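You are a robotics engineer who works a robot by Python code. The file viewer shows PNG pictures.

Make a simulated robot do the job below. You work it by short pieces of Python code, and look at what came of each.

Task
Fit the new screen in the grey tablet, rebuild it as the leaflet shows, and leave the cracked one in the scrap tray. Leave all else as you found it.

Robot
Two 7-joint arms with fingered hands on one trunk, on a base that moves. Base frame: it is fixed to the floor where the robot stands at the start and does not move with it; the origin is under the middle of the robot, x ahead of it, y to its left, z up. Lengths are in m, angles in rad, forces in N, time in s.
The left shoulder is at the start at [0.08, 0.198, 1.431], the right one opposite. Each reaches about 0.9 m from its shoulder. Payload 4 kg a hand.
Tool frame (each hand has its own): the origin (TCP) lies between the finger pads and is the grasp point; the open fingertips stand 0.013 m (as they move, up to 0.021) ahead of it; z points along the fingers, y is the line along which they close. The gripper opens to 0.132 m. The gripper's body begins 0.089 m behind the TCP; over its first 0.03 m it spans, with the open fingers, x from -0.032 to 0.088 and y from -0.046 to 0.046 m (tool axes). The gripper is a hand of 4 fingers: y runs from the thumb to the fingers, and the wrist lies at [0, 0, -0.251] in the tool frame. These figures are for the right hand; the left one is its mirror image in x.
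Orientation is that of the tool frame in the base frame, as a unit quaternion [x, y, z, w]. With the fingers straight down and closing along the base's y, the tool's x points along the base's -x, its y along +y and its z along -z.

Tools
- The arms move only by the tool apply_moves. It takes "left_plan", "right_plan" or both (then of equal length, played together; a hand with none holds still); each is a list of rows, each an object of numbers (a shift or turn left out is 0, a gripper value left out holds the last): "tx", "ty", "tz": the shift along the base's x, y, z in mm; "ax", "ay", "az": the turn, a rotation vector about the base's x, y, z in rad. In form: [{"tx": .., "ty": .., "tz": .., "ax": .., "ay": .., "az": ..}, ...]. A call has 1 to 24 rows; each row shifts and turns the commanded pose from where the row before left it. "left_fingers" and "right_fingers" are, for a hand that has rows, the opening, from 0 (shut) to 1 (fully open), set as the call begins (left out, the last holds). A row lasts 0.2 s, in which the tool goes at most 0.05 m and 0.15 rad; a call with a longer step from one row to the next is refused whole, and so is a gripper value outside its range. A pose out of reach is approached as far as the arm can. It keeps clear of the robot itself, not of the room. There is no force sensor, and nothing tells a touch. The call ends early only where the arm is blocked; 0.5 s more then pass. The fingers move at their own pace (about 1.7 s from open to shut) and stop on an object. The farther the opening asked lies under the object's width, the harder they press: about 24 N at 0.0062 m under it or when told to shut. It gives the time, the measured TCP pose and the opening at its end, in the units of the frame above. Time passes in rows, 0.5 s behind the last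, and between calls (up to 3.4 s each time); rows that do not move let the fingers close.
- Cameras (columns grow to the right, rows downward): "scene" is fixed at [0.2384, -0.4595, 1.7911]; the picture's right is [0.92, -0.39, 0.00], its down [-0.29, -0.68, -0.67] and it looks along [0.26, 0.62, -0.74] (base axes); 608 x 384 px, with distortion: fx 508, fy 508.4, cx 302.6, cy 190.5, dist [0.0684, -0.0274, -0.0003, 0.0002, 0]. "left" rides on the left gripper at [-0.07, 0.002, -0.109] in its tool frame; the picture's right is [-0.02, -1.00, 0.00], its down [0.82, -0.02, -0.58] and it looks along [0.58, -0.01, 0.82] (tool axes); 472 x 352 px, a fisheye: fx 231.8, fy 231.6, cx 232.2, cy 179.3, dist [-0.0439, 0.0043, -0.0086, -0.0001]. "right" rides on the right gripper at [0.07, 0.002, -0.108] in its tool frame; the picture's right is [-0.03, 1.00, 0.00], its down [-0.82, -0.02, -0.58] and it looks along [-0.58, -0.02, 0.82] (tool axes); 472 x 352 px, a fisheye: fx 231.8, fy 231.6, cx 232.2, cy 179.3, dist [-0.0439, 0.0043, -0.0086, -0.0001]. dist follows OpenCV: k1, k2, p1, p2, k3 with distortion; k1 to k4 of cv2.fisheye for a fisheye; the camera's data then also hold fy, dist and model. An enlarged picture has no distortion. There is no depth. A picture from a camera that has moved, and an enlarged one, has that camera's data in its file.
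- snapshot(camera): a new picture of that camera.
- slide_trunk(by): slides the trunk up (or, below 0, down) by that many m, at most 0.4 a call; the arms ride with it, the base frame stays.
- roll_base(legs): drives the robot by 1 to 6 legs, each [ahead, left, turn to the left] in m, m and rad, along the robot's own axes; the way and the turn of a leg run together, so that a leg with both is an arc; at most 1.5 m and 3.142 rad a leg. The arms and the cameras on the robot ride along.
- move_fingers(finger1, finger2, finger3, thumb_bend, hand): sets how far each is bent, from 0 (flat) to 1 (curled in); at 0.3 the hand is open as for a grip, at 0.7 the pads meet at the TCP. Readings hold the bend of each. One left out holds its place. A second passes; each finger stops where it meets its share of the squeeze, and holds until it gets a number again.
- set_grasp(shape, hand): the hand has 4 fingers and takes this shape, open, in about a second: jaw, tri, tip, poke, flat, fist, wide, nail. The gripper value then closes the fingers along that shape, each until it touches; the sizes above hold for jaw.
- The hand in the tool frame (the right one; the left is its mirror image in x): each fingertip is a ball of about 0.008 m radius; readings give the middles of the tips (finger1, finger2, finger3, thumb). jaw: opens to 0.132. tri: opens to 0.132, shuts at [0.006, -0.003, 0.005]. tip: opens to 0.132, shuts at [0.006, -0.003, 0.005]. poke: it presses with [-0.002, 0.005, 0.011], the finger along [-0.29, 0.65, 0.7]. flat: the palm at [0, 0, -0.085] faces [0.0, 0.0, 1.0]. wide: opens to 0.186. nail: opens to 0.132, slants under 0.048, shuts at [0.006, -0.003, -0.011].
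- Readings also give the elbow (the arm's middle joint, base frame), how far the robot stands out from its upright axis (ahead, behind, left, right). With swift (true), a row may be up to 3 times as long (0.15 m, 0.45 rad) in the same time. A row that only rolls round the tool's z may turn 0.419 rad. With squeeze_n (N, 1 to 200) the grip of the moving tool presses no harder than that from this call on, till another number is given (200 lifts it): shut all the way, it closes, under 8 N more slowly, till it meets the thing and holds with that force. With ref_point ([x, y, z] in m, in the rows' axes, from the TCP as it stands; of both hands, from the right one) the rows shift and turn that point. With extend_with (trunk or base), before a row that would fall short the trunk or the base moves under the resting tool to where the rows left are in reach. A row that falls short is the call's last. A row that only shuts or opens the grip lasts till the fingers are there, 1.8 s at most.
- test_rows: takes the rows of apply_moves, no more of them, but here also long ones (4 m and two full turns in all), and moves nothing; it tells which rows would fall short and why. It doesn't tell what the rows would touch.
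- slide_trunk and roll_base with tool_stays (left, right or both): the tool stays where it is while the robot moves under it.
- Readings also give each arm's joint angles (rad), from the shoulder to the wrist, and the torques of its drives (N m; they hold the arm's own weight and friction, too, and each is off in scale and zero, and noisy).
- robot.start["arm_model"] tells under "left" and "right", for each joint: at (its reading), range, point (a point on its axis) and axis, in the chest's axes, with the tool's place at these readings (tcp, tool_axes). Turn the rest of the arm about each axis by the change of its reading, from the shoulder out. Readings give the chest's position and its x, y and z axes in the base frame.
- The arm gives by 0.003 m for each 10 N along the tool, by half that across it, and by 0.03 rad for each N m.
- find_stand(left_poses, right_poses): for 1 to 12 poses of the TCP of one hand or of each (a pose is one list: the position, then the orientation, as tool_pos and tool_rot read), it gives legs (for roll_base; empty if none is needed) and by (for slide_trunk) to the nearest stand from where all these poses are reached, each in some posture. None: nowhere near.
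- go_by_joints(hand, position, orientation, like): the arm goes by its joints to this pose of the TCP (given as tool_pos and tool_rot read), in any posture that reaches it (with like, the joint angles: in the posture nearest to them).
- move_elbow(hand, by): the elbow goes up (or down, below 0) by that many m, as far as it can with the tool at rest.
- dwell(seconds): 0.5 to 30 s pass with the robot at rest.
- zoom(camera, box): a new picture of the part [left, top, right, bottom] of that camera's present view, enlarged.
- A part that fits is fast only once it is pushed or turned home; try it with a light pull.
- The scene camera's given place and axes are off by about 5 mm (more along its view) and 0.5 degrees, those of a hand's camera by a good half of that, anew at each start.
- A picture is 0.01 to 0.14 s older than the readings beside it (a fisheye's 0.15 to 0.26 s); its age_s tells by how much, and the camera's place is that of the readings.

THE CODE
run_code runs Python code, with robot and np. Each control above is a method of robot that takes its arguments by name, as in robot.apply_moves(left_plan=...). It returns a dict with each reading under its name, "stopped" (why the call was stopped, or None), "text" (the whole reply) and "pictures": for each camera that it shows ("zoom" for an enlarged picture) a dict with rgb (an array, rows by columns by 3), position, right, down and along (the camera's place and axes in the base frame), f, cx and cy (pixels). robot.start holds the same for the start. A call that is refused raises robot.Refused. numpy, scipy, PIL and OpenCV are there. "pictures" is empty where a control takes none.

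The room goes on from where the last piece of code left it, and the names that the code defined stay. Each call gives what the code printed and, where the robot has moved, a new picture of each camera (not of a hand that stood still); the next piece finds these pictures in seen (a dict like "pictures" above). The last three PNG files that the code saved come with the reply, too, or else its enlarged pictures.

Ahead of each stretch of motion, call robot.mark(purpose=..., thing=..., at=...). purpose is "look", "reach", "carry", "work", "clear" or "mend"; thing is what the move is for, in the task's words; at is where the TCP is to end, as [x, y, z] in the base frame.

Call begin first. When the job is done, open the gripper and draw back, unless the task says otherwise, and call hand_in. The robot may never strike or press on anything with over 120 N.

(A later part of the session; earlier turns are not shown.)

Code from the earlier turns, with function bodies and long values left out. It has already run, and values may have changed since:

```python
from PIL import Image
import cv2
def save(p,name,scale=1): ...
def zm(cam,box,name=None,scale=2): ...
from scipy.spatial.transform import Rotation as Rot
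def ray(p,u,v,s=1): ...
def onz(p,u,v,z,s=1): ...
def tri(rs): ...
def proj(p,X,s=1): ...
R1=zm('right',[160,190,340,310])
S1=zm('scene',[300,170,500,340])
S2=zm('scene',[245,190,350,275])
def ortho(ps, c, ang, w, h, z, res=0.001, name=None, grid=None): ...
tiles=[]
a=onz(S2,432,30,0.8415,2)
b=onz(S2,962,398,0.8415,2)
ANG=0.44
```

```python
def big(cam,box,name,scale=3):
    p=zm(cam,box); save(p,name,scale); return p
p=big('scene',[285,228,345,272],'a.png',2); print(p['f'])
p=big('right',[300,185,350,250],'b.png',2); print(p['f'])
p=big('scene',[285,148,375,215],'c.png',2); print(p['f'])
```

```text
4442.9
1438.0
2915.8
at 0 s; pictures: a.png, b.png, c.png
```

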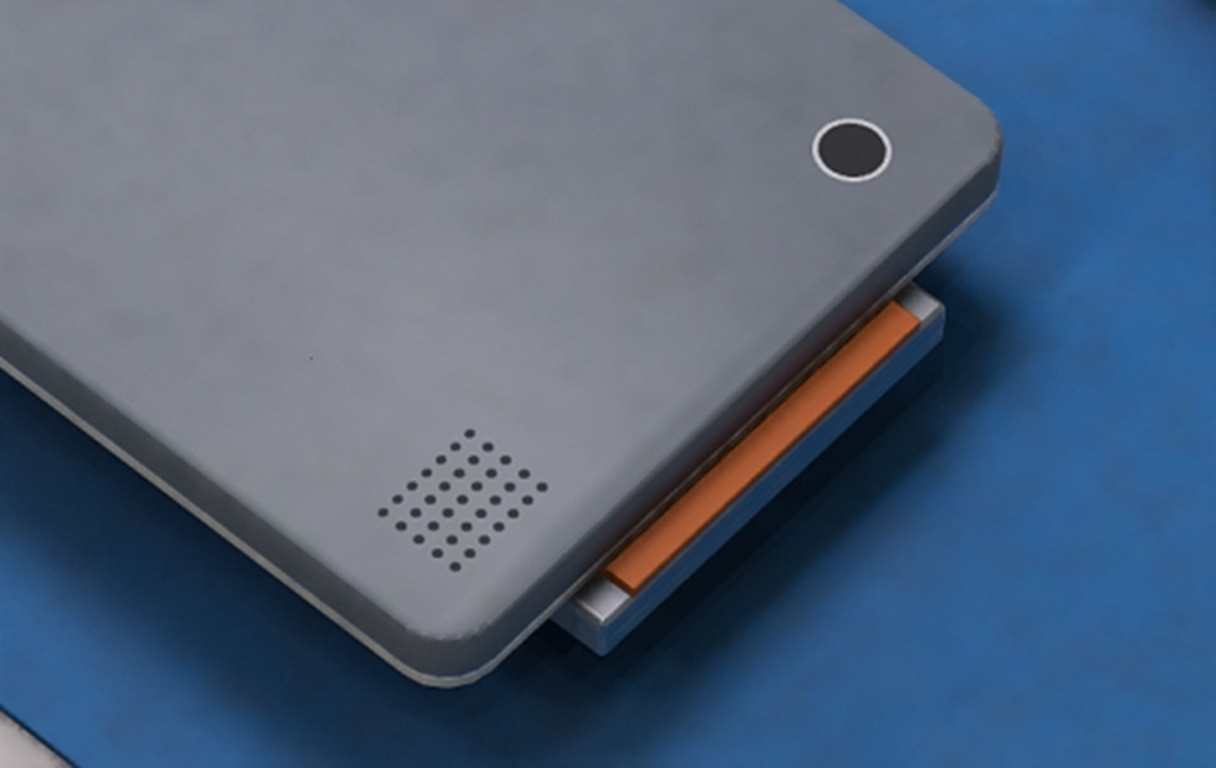

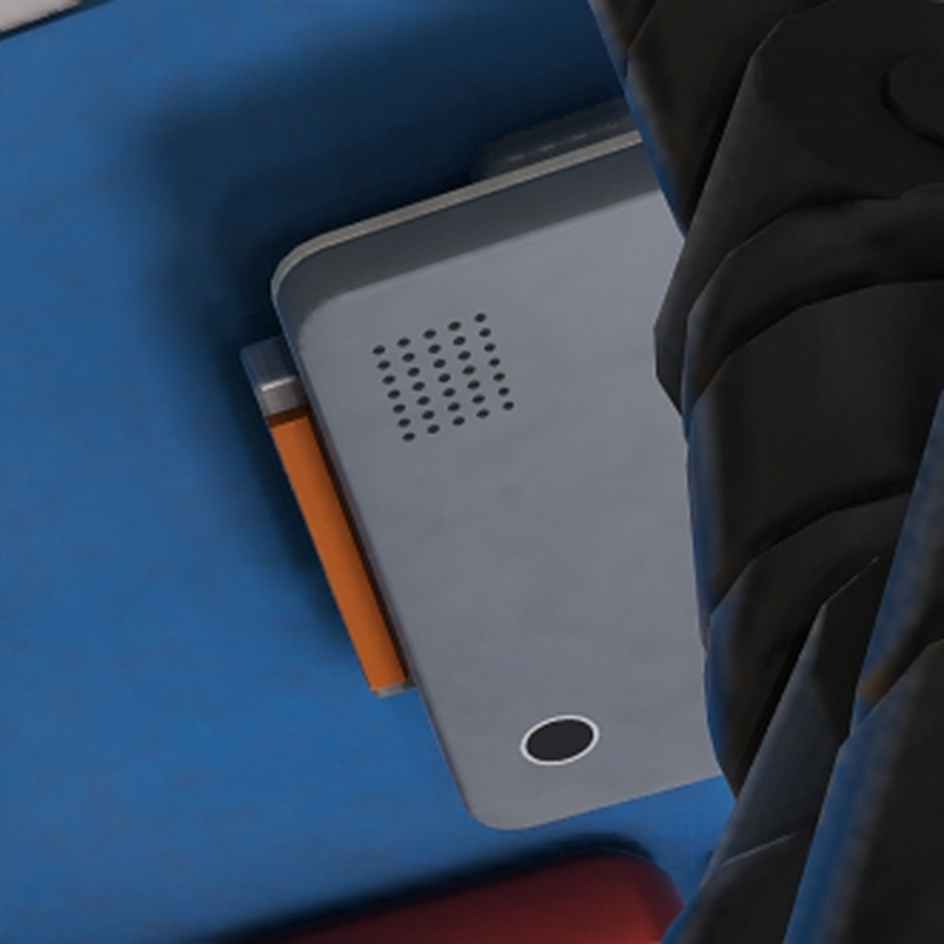

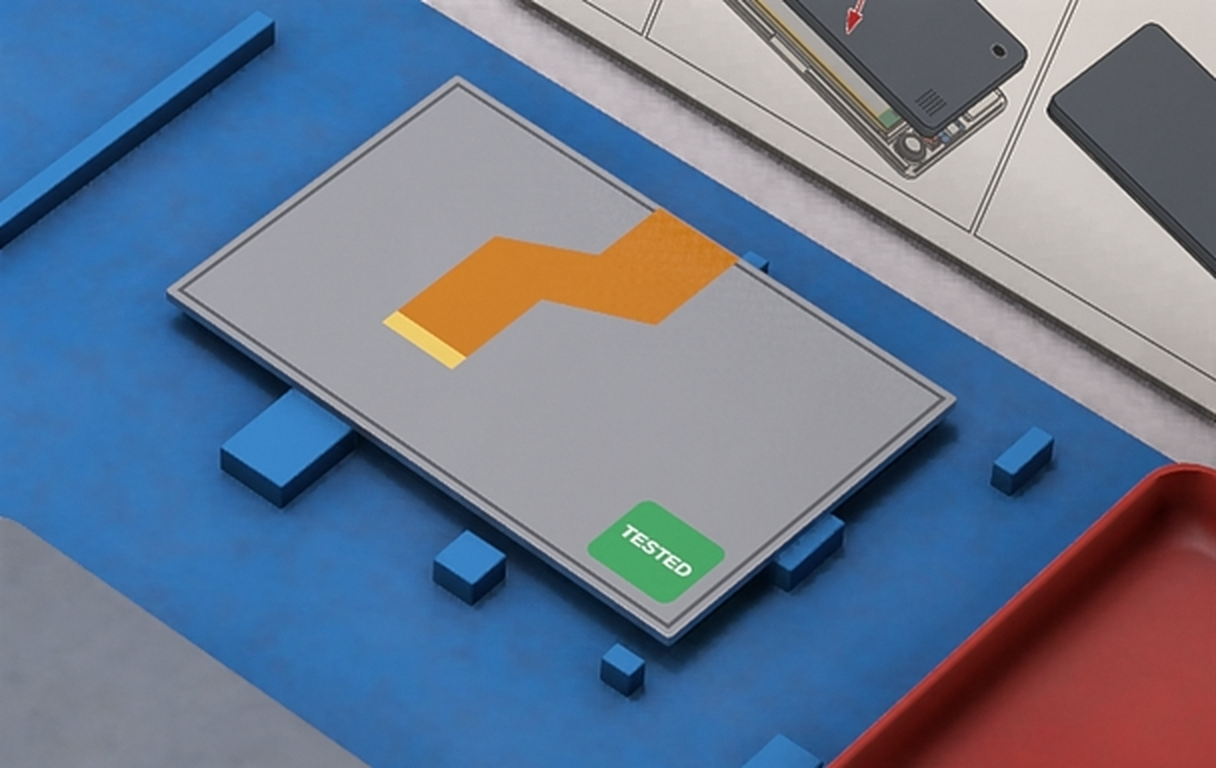

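```python
from scipy.optimize import least_squares
AM=robot.start['arm_model']
def fk(hand,q,allp=False):
    m=AM[hand]; R=np.eye(3); t=np.zeros(3); pts=[]
    for i in range(7):
        a=np.array(m['axis'][i]);a=a/np.linalg.norm(a);p=np.array(m['point'][i])
        pts.append(R@p+t)
        Ri=Rot.from_rotvec(a*(q[i]-m['at'][i])).as_matrix()
        t=R@(p-Ri@p)+t; R=R@Ri
    P=R@np.array(m['tcp'])+t; A=R@np.array(m['tool_axes']).T
    return (P,A,pts) if allp else (P,A)
def ik(hand,P,A,q0,w=0.01):
    rg=np.array(AM[hand]['range'])
    def f(q):
        p,a=fk(hand,q)
        return np.r_[p-P,0.3*Rot.from_matrix(a@A.T).as_rotvec(),w*0.1*(q-q0)]
    s=least_squares(f,np.clip(q0,rg[:,0]+1e-3,rg[:,1]-1e-3),bounds=(rg[:,0],rg[:,1]))
    return s.x,np.linalg.norm(s.fun[:6])
ANG=0.434
eu=np.array([np.sin(ANG),-np.cos(ANG),0]); ev=np.array([np.cos(ANG),np.sin(ANG),0]); ez=np.array([0,0,1.])
def W(u,v,z): return u*eu+v*ev+z*ez
def B(P): P=np.array(P); return np.stack([P@eu,P@ev,P@ez],-1)
def Ad(yaw): # tool down, y at angle yaw from x
    y=np.array([np.cos(yaw),np.sin(yaw),0]);z=-ez;return np.stack([np.cross(y,z),y,z],1)
for fw,dz in [(0,-0.1),(0.08,-0.05),(0.12,0),(0.12,-0.08),(0.16,-0.05)]:
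    print('fw',fw,'dz',dz)
    for hand,pts in [('left',[(0,0.56,0.84),(0,0.56,0.95),(-0.253,0.737,0.82),(-0.067,0.76,0.82)]),('right',[(-0.015,0.56,0.84),(0,0.56,0.95),(0.237,0.525,0.82),(0.168,0.75,0.82),(-0.067,0.76,0.82)])]:
        q0=np.array(AM[hand]['at'])
        for u,v,z in pts:
            q00=q0.copy(); q00[6]=0.2 if hand=='left' else 1.7
            q,e=ik(hand,np.array([v-fw,-u,z-1.431-dz]),Ad(0),q00)
            print('  ',hand,u,v,z,np.round(q,2),round(e,4))
```

```text
fw 0 dz -0.1
   left 0 0.56 0.84 [-0.39  0.36  0.53  0.78  0.69 -2.06  1.08] 0.0
   left 0 0.56 0.95 [-0.39  0.3   0.89  0.7   0.92 -2.41  1.31] 0.0
   left -0.253 0.737 0.82 [ 0.09  1.18 -0.21  0.33  0.41 -1.42  0.32] 0.05
   left -0.067 0.76 0.82 [-0.19  1.19 -0.21  0.33  0.39 -1.37  0.58] 0.0746
   right -0.015 0.56 0.84 [-0.42  0.41  0.47  0.79  0.69 -2.05  1.11] 0.0
   right 0 0.56 0.95 [-0.39  0.35  0.72  0.86  1.   -2.52  1.39] 0.0
   right 0.237 0.525 0.82 [ 0.09  0.05  0.63  1.07  0.76 -2.17  0.67] 0.0
   right 0.168 0.75 0.82 [-0.04  1.18 -0.21  0.33  0.4  -1.4   0.45] 0.0583
   right -0.067 0.76 0.82 [-0.37  1.2  -0.21  0.33  0.37 -1.32  0.74] 0.1028
fw 0.08 dz -0.05
   left 0 0.56 0.84 [-0.46  0.03  0.65  0.95  0.67 -2.01  1.12] 0.0
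   left 0 0.56 0.95 [-0.46 -0.09  1.05  0.9   0.89 -2.37  1.35] 0.0
   left -0.253 0.737 0.82 [ 0.1   1.07 -0.21  0.33  0.4  -1.39  0.3 ] 0.0091
   left -0.067 0.76 0.82 [-0.21  1.09 -0.21  0.33  0.38 -1.35  0.59] 0.0336
   right -0.015 0.56 0.84 [-0.49  0.08  0.6   0.96  0.67 -2.01  1.16] 0.0
   right 0 0.56 0.95 [-0.46 -0.01  0.86  1.07  0.97 -2.49  1.43] 0.0
   right 0.237 0.525 0.82 [ 0.11 -0.24  0.67  1.24  0.68 -2.04  0.58] 0.0
   right 0.168 0.75 0.82 [-0.05  1.08 -0.21  0.33  0.39 -1.38  0.44] 0.0169
   right -0.067 0.76 0.82 [-0.42  1.11 -0.21  0.33  0.36 -1.3   0.78] 0.064
fw 0.12 dz 0
   left 0 0.56 0.84 [-0.5  -0.06  0.6   1.    0.59 -1.86  1.09] 0.0
   left 0 0.56 0.95 [-0.5  -0.21  0.96  1.04  0.81 -2.25  1.31] 0.0
   left -0.253 0.737 0.82 [ 0.1   0.97 -0.2   0.33  0.36 -1.3   0.26] 0.0023
   left -0.067 0.76 0.82 [-0.23  1.   -0.21  0.33  0.35 -1.26  0.58] 0.0264
   right -0.015 0.56 0.84 [-0.53 -0.02  0.57  0.98  0.59 -1.86  1.12] 0.0
   right 0 0.56 0.95 [-0.5  -0.15  0.82  1.17  0.86 -2.32  1.36] 0.0
   right 0.237 0.525 0.82 [ 0.12 -0.34  0.62  1.24  0.58 -1.85  0.47] 0.0
   right 0.168 0.75 0.82 [-0.05  0.99 -0.21  0.33  0.36 -1.28  0.41] 0.0096
   right -0.067 0.76 0.82 [-0.44  1.02 -0.21  0.33  0.34 -1.22  0.78] 0.0577
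fw 0.12 dz -0.08
   left 0 0.56 0.84 [-0.5  -0.17  0.85  1.06  0.75 -2.15  1.25] 0.0
   left 0 0.56 0.95 [-0.5  -0.3   1.32  0.89  0.96 -2.46  1.46] 0.0
   left -0.253 0.737 0.82 [ 0.1   0.56  0.29  0.67  0.58 -1.83  0.47] 0.0
   left -0.067 0.76 0.82 [-0.23  0.89  0.01  0.46  0.49 -1.63  0.71] 0.0001
   right -0.015 0.56 0.84 [-0.53 -0.1   0.74  1.11  0.77 -2.19  1.3 ] 0.0
   right 0 0.56 0.95 [-0.5  -0.21  1.09  1.11  1.11 -2.65  1.61] 0.0
   right 0.237 0.525 0.82 [ 0.12 -0.41  0.74  1.42  0.77 -2.19  0.65] 0.0
   right 0.168 0.75 0.82 [-0.05  0.64  0.23  0.62  0.56 -1.79  0.61] 0.0
   right -0.067 0.76 0.82 [-0.44  1.14 -0.21  0.33  0.41 -1.42  0.85] 0.0269
fw 0.16 dz -0.05
   left 0 0.56 0.84 [-0.55 -0.29  0.82  1.14  0.7  -2.07  1.25] 0.0
   left 0 0.56 0.95 [-0.55 -0.45  1.28  1.05  0.91 -2.4   1.46] 0.0
   left -0.253 0.737 0.82 [ 0.11  0.36  0.38  0.78  0.58 -1.84  0.47] 0.0
   left -0.067 0.76 0.82 [-0.24  0.59  0.21  0.61  0.52 -1.71  0.76] 0.0
   right -0.015 0.56 0.84 [-0.59 -0.22  0.74  1.18  0.71 -2.09  1.3 ] 0.0
   right 0 0.56 0.95 [-0.55 -0.34  1.05  1.25  1.04 -2.56  1.59] 0.0
   right 0.237 0.525 0.82 [ 0.14 -0.53  0.72  1.48  0.69 -2.05  0.55] 0.0
   right 0.168 0.75 0.82 [-0.06  0.42  0.34  0.73  0.56 -1.8   0.62] 0.0
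   right -0.067 0.76 0.82 [-0.47  1.08 -0.21  0.33  0.39 -1.39  0.87] 0.0118
at 0 s; pictures: none, as the robot has not moved
```

```python
LAST={}
def st(r,hands=('left','right'),tips=False):
    LAST.update({k:v for k,v in r.items() if k not in('pictures','text')})
    print('t',r['time'],'stopped',r['stopped'])
    for h in hands:
        P=np.array(r[h+'_tool_pos']);A=Rot.from_quat(r[h+'_tool_rot']).as_matrix()
        yaw=np.arctan2(A[1,1],A[0,1])-ANG
        print(h,'uvz',B(P),'yaw',round(yaw,4),'zaxis',B(A[:,2]),'w',r[h+'_grip_width'],'q',np.round(r[h+'_joint angles'],2))
        if tips: print('   tips',r[h+'_fingertips'],'tq',r[h+'_joint torques'])
robot.mark(purpose='reach',thing='back cover of the grey tablet',at=list(W(0,0.56,0.84)))
r=robot.roll_base(legs=[[0.167,0.037,0.434]])
st(r); print(r['text'])
```

```text
t 2.3 stopped None
left uvz [-0.3584  0.4562  0.9262] yaw 1.5763 zaxis [ 0.0015 -0.0024 -1.    ] w 0.1318 q [ 0.65 -0.71  0.9   1.61  0.81 -2.26  1.74]
right uvz [-0.0041  0.4865  0.9918] yaw 1.5783 zaxis [ 0.0015 -0.0024 -1.    ] w 0.1318 q [-0.7  -0.63  1.13  1.45  1.02 -2.55  0.15]
time: 2.3
left_tool_pos: [0.2632, 0.517, 0.9262]
left_tool_rot: [-0.218, 0.976, -0.001, -0.001]
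left_grip_width: 0.1318
left_shape: jaw
left_bend: [0.3, 0.3, 0.3, 0.3]
left_fingertips: [[-0.0181, 0.0741, 0.0053], [0.018, 0.0743, 0.0047], [0.0175, -0.0742, 0.0049], [-0.0188, -0.0738, 0.0045]]
left_joint angles: [0.648, -0.71, 0.897, 1.613, 0.813, -2.258, 1.737]
left_joint torques: [0.16, 3.25, 9.09, 6.67, 0.01, -0.25, 0.06]
left_elbow: [0.1194, 0.2452, 1.1442]
right_tool_pos: [0.4397, 0.2083, 0.9918]
right_tool_rot: [-0.219, 0.976, -0.001, -0.001]
right_grip_width: 0.1318
right_shape: jaw
right_bend: [0.3, 0.3, 0.3, 0.3]
right_fingertips: [[0.0173, 0.0734, 0.005], [-0.0184, 0.0743, 0.0047], [-0.0176, -0.0736, 0.0052], [0.018, -0.0737, 0.0047]]
right_joint angles: [-0.696, -0.632, 1.131, 1.454, 1.023, -2.552, 0.148]
right_joint torques: [-0.09, 3.64, 16.61, 7.89, 0.04, -0.01, 0.08]
right_elbow: [0.3147, -0.0581, 1.1661]
trunk travel left (down, up): [-0.84, 0.0]
robot x, y, heading: [0.1518, 0.0722, 0.442]
stands out: [0.386, 0.275, 0.44, 0.343]
chest position: [0.1535, 0.0737, 1.4285]
chest axes: [[0.9048, 0.4258, -0.0021], [-0.4258, 0.9048, -0.0011], [0.0015, 0.0019, 1.0]]
at 2 s; pictures: scene, right, left
```

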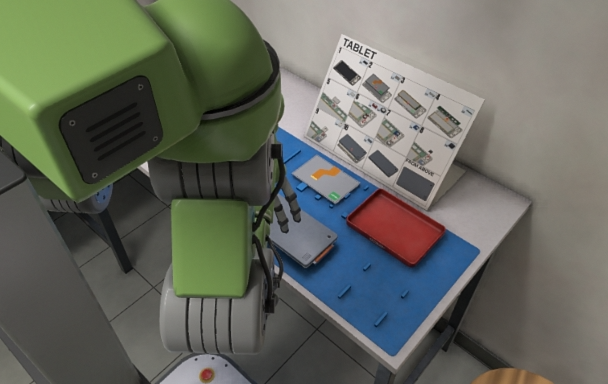

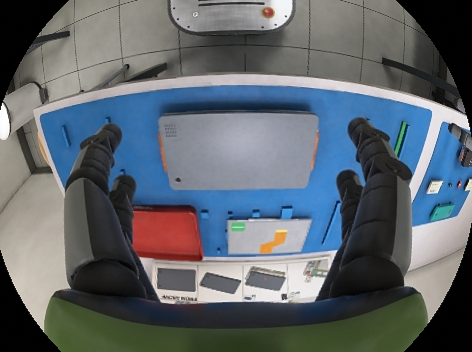

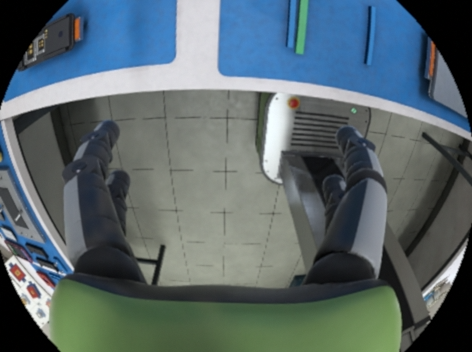

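```python
RB0=big('right',[300,185,350,250],'x.png',2) if False else None
RA=big('right',[150,95,330,200],'a.png',3)
RA_ns=big('right',[195,195,325,265],'b.png',3)
LA=big('left',[400,20,472,120],'c.png',2)
RA_t=[zm('right',[x0,y0,x0+70,y0+70]) for x0 in range(40,400,60) for y0 in (85,140,195)]
print(RA['f'],RA_ns['f'],LA['f'])
```

```text
539.7 756.8 261.0
at 2 s; pictures: a.png, b.png, c.png
```

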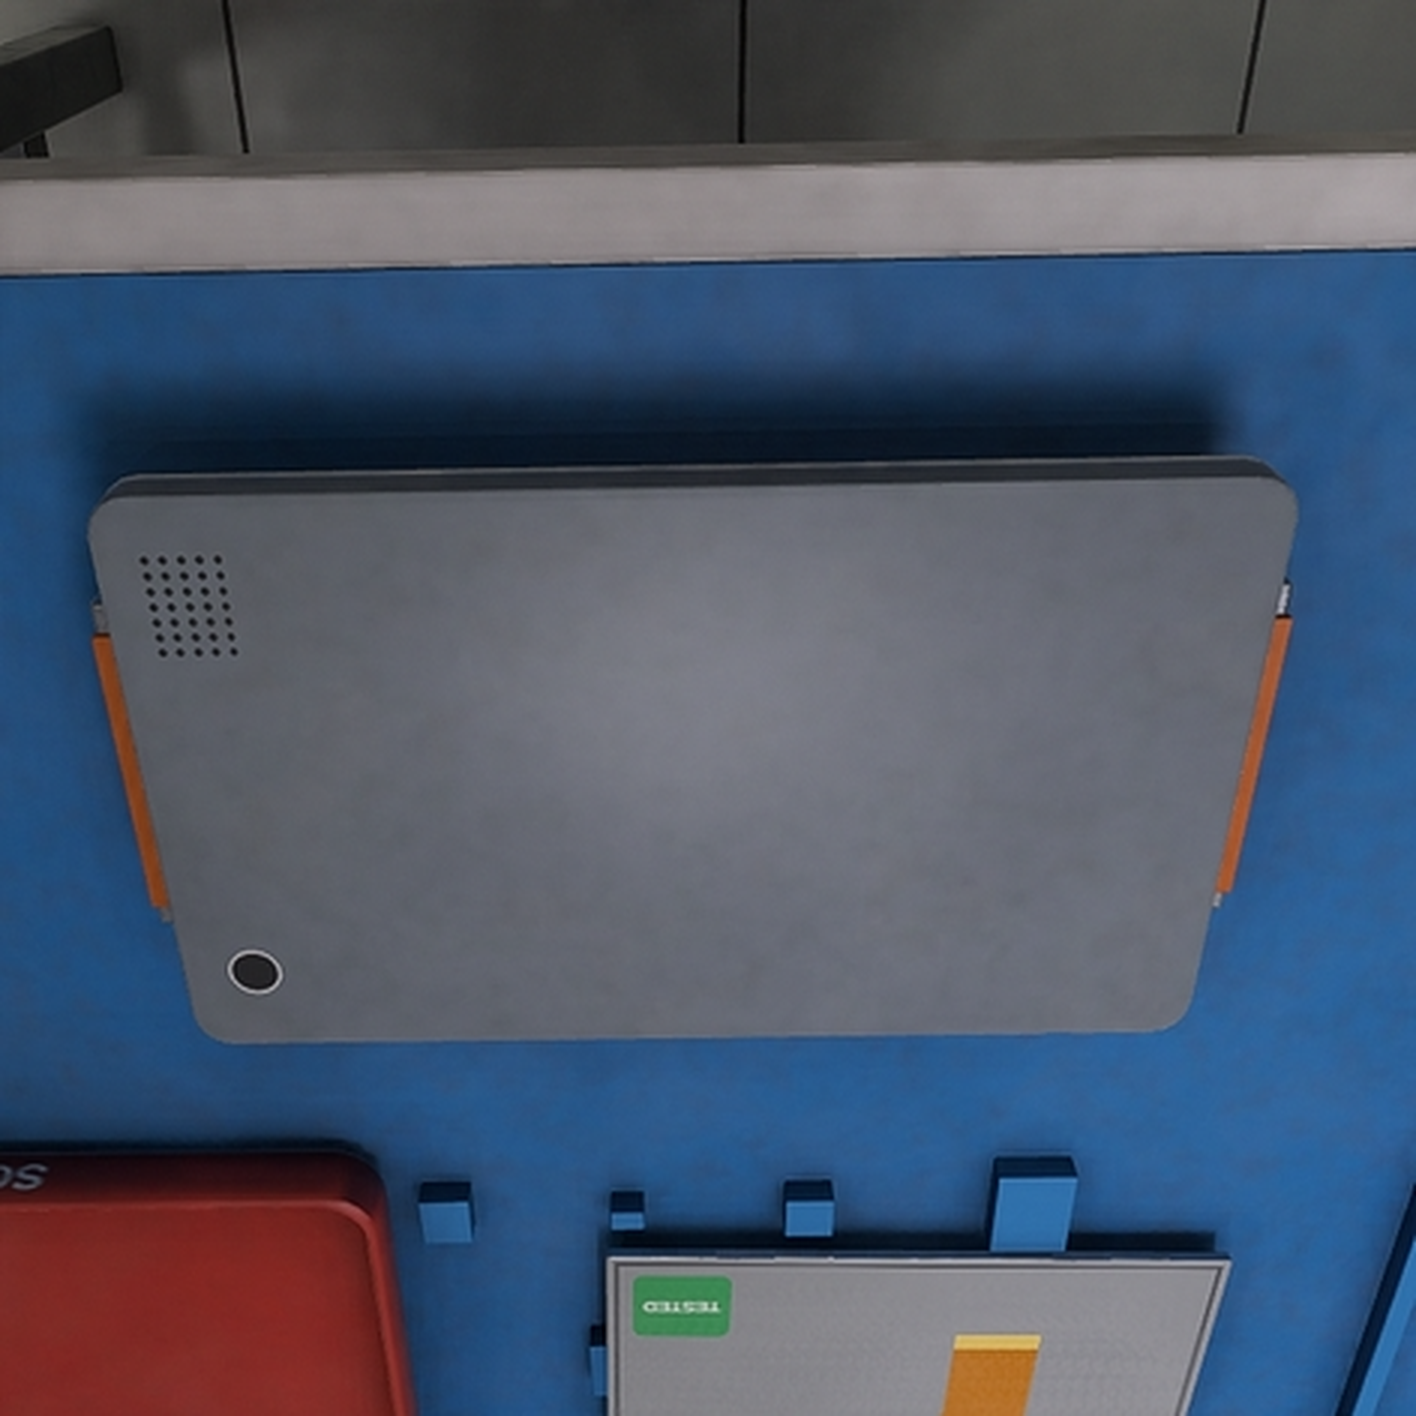

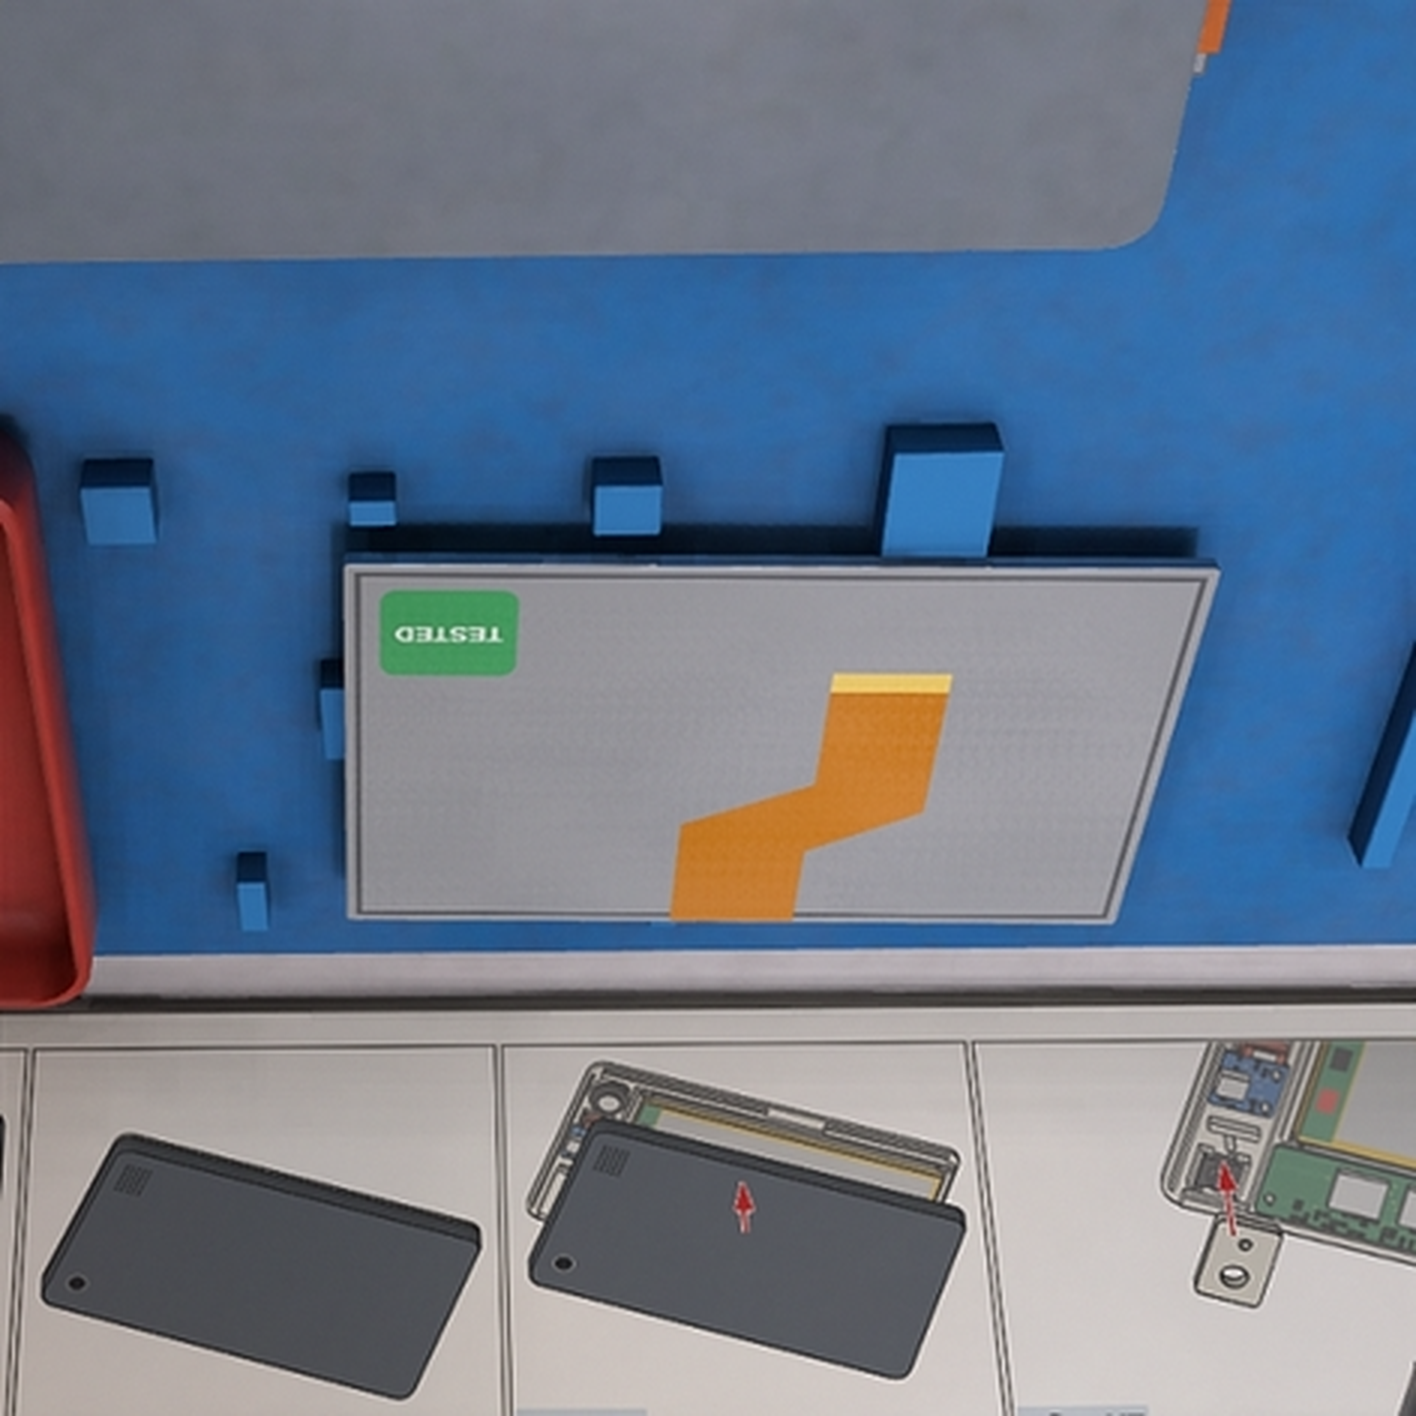

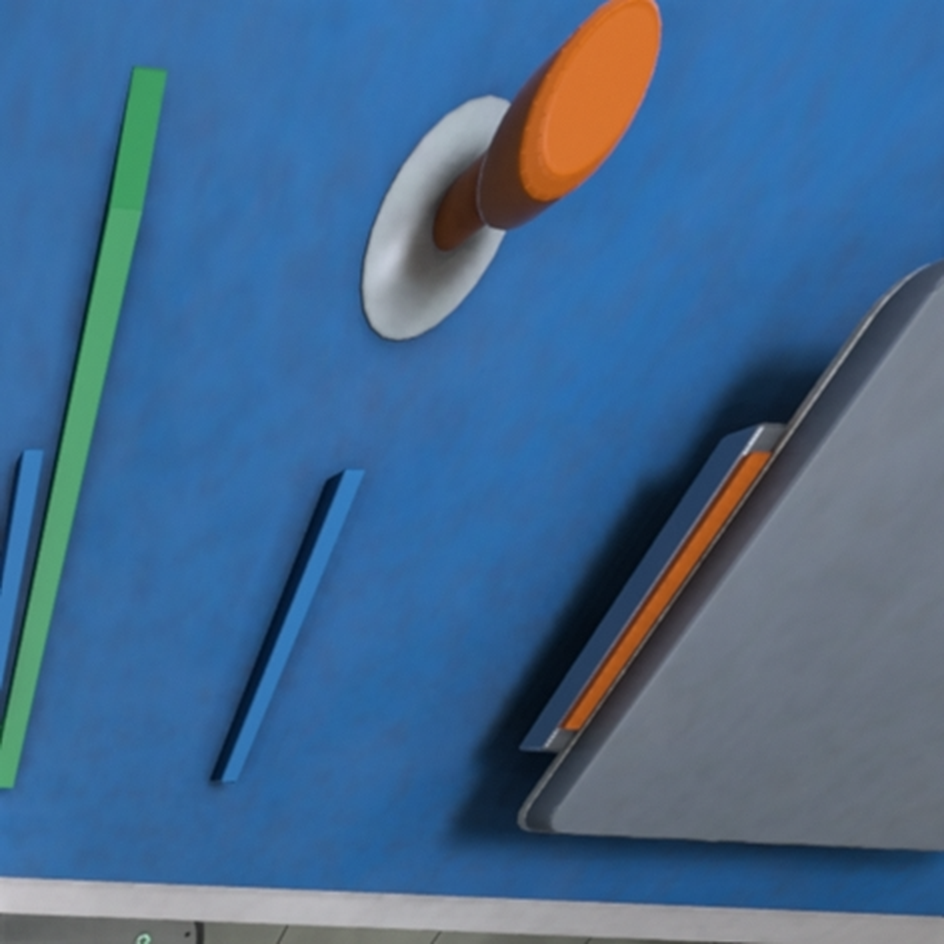

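```python
S4=dict(S2)  # scene zoom [245,190,350,275]
Sc=None
print('camhole',[ (B(x[0]),x[1]) for x in [tri([ray(RA,255,971,3),ray(R1,830,374,2)]),tri([ray(RA,255,971,3),ray(S2,892,421,2)])]])
print('grille',[ (B(x[0]),x[1]) for x in [tri([ray(RA,189.5,606.5,3),ray(R1,791,251,2)]),tri([ray(RA,189.5,606.5,3),ray(S2,691,602,2)])]])
for z in (0.838,0.8415):
    print(z,[B(onz(RA,*q,z,3))[:2] for q in [(200,498),(1200,478),(300,1044),(1100,1032),(95,560),(190,1000),(1294,530),(1197,990)]])
Sn=p if False else None
def orthoB(ps,cu,cv,w,h,z,res,name=None,grid=0.01):
    c=W(cu,cv,0); im=ortho(ps,c,ANG,w,h,z,res)
    if grid:
        im=im.copy();H,Wd=im.shape[:2]
        for k in range(int(np.ceil((cu-w/2)/grid)),int((cu+w/2)//grid)+1):
            x=int(round((k*grid-cu)/res+Wd/2-.5)); cv2.line(im,(x,0),(x,8),(255,255,0),1); cv2.putText(im,str(int(round(k*grid*1000))),(x-12,20),0,0.35,(255,255,0),1)
        for k in range(int(np.ceil((cv-h/2)/grid)),int((cv+h/2)//grid)+1):
            y=int(round(-(k*grid-cv)/res+H/2-.5)); cv2.line(im,(0,y),(8,y),(255,255,0),1); cv2.putText(im,str(int(round(k*grid*1000))),(10,y+4),0,0.35,(255,255,0),1)
    if name: Image.fromarray(im).save(name)
    return im
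_=orthoB(RA_t,0,0.56,0.26,0.16,0.8415,0.0002,'a.png')
_=orthoB(RA_t,-0.06,0.75,0.26,0.16,0.813,0.0002,'b.png')
_=orthoB(tiles,-0.06,0.75,0.26,0.16,0.813,0.0002,'c.png')
```

```text
camhole [(array([0.0745, 0.6001, 0.842 ]), [0.00046933436839615236, 0.0004693343683959483]), (array([0.0761, 0.6008, 0.8377]), [0.002219069576516132, 0.0022190695765161848])]
grille [(array([0.074 , 0.5246, 0.8409]), [0.0007246071257393493, 0.0007246071257393129]), (array([0.0755, 0.5245, 0.8363]), [0.0022963315305270407, 0.00229633153052714])]
0.838 [array([0.0705, 0.5073]), array([-0.0944,  0.5066]), array([0.0697, 0.6219]), array([-0.0949,  0.6213]), array([0.0901, 0.5176]), array([0.0904, 0.6103]), array([-0.1118,  0.5156]), array([-0.1129,  0.6109])]
0.8415 [array([0.0695, 0.5061]), array([-0.0932,  0.5054]), array([0.0687, 0.6192]), array([-0.0937,  0.6186]), array([0.0889, 0.5163]), array([0.0891, 0.6077]), array([-0.1103,  0.5143]), array([-0.1114,  0.6084])]
at 2 s; pictures: a.png, b.png, c.png
```

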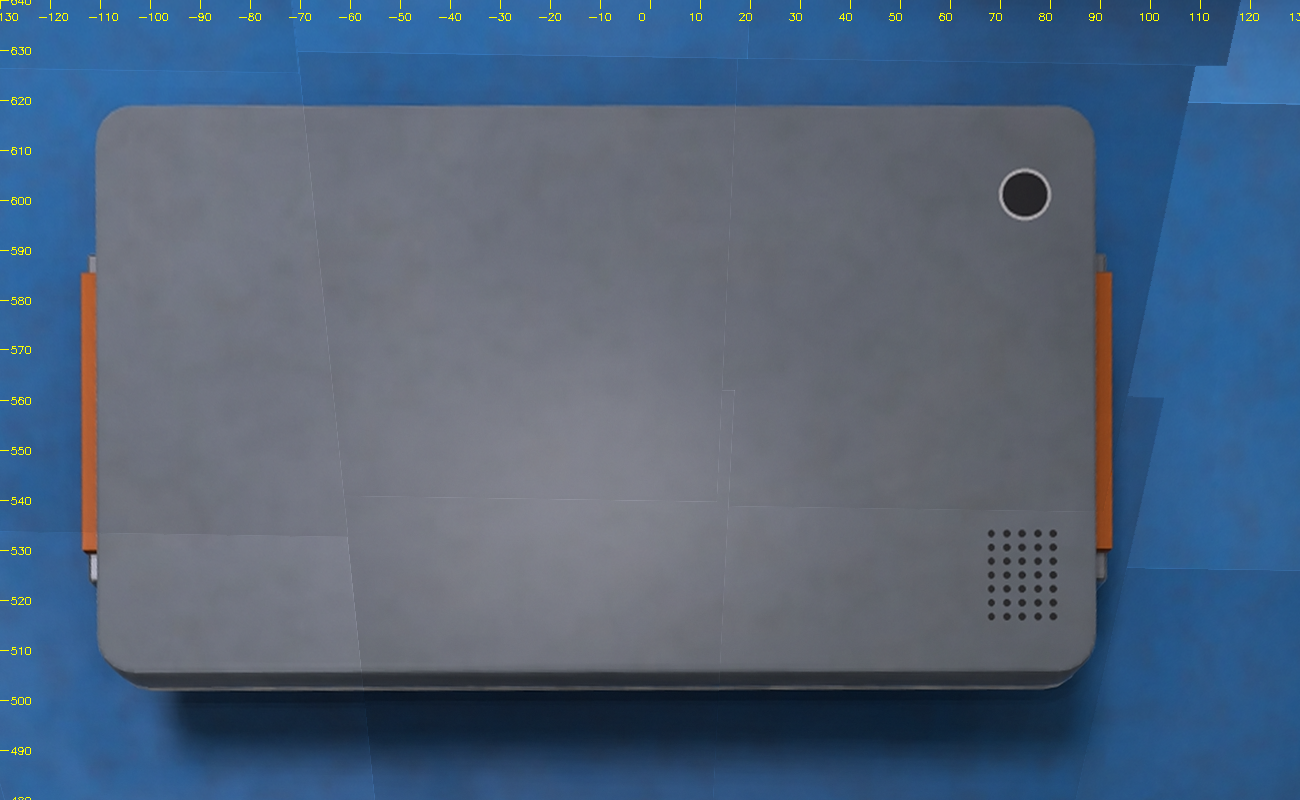

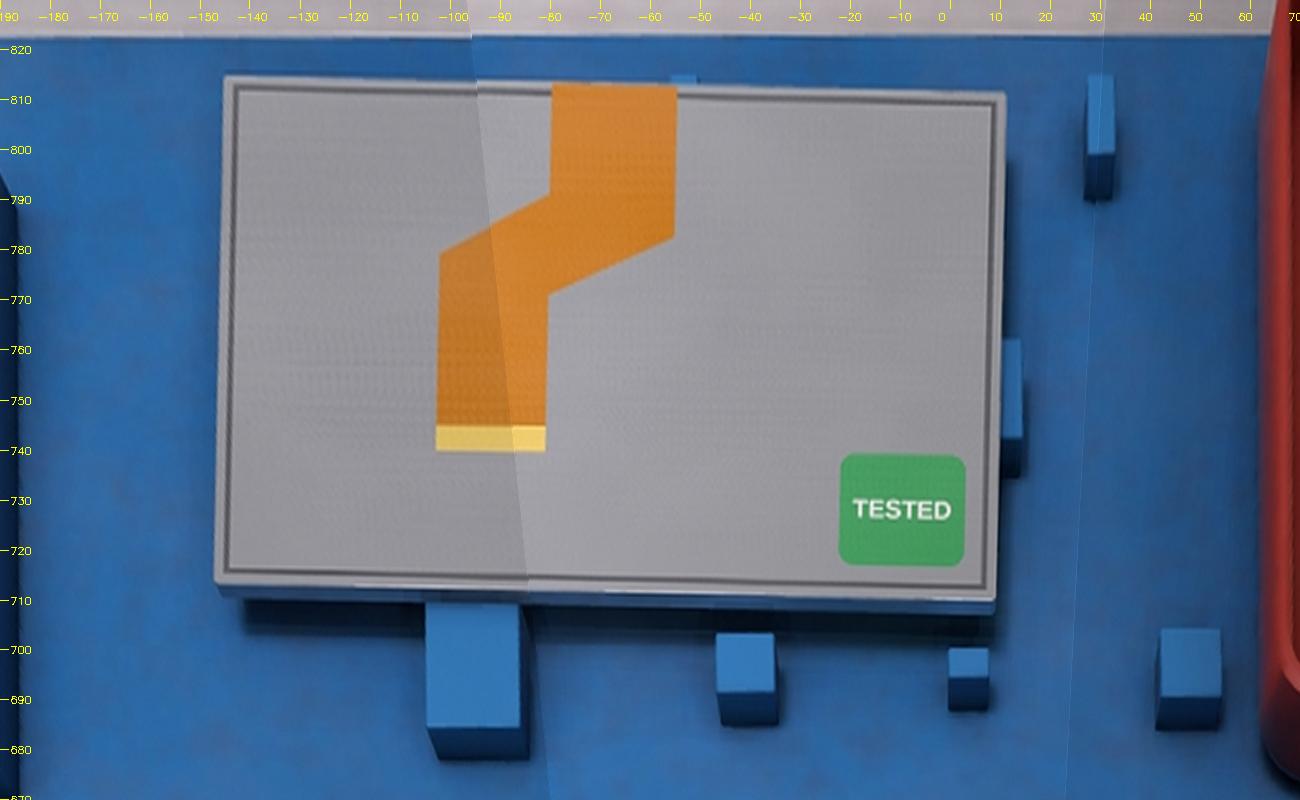

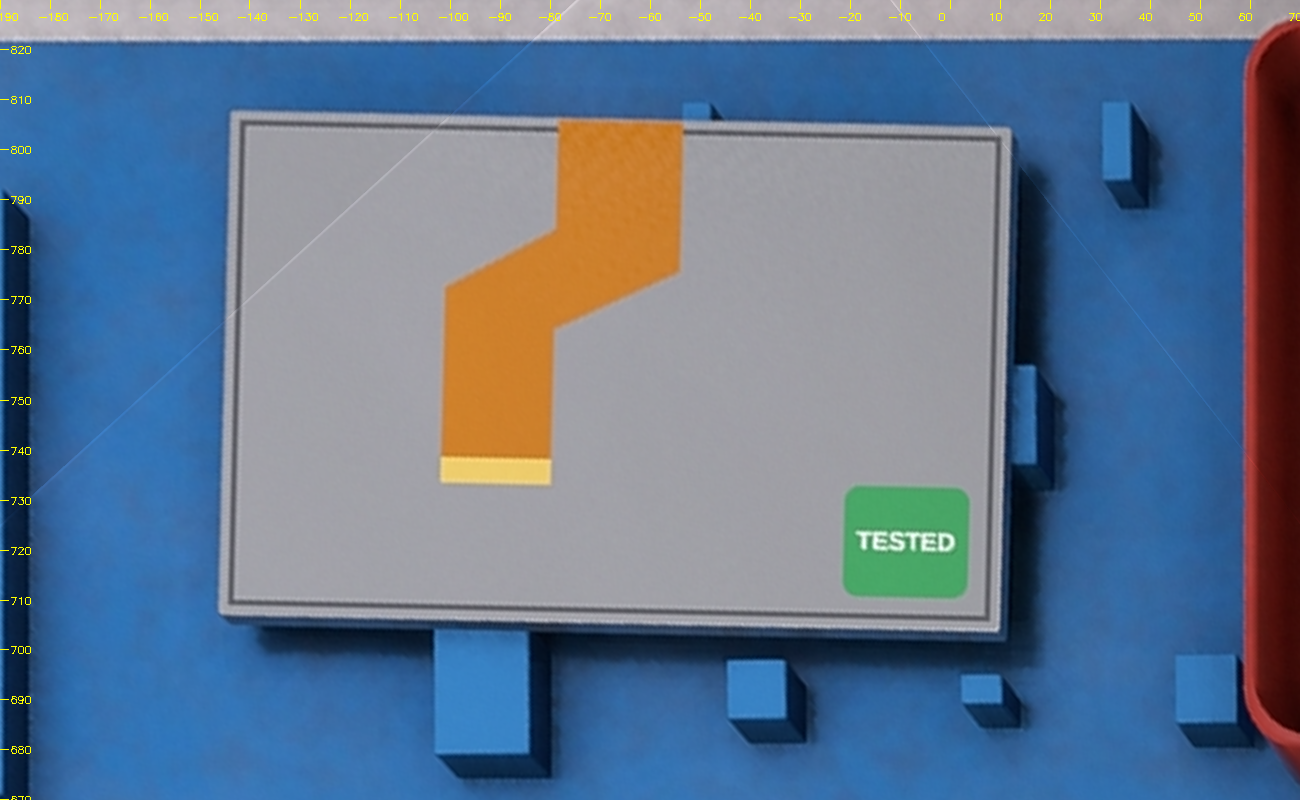

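```python
def toolpose(h,r=None):
    r=r or LAST
    return np.array(r[h+'_tool_pos']),Rot.from_quat(r[h+'_tool_rot']).as_matrix()
def camtool(h,p,r=None):
    P,A=toolpose(h,r)
    return A.T@(p['position']-P),A.T@np.stack([p['right'],p['down'],p['along']],1)
for h in ('left','right'):
    print(camtool(h,seen[h]),camtool(h,robot.start['pictures'][h],robot.start))
def sphere_outline(p,C,r=0.008,n=60):
    d=C-p['position'];L=np.linalg.norm(d);d/=L
    a=np.cross(d,[0.3,0.5,0.8]);a/=np.linalg.norm(a);b=np.cross(d,a)
    s=r/L;c=np.sqrt(1-s*s);t=np.linspace(0,2*np.pi,n,endpoint=False)
    return p['position']+L*(c*d+s*(np.cos(t)[:,None]*a+np.sin(t)[:,None]*b))
TIPZ={}
for h,nm in (('left','a.png'),('right','b.png')):
    P,A=toolpose(h); ims=[];TIPZ[h]=[]
    for t in [(0.018,0.074,0.005),(-0.018,0.074,0.005),(-0.018,-0.074,0.005),(0.018,-0.074,0.005)]:
        C=P+A@np.array(t); uv=proj(seen[h],C)[0]
        p=zm(h,[uv[0]-28,uv[1]-28,uv[0]+28,uv[1]+28]); TIPZ[h].append((p,t,(P,A)))
        im=np.array(Image.fromarray(np.clip(255*(p['rgb']/255.)**0.6,0,255).astype(np.uint8)).resize((708,708),Image.LANCZOS))
        for q in proj(p,sphere_outline(p,C),1.5): cv2.circle(im,(int(q[0]),int(q[1])),1,(255,0,0),-1)
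        ims.append(im)
    Image.fromarray(np.vstack([np.hstack(ims[:2]),np.hstack(ims[2:])])).save(nm)
```

```text
(array([-0.0694,  0.0019, -0.1092]), array([[-0.025 ,  0.8153,  0.5785],
       [-0.9997, -0.0204, -0.0144],
       [ 0.0002, -0.5787,  0.8156]])) (array([-0.0701,  0.0022, -0.1077]), array([[-0.0232,  0.8158,  0.5779],
       [-0.9997, -0.0193, -0.0129],
       [ 0.0006, -0.578 ,  0.816 ]]))
(array([ 0.0696,  0.0004, -0.1097]), array([[-0.024 , -0.8156, -0.578 ],
       [ 0.9997, -0.0196, -0.0138],
       [-0.0001, -0.5782,  0.8158]])) (array([ 0.07  ,  0.0008, -0.1099]), array([[-0.0244, -0.8156, -0.5781],
       [ 0.9997, -0.0201, -0.0138],
       [-0.0004, -0.5782,  0.8159]]))
at 2 s; pictures: a.png, b.png
```

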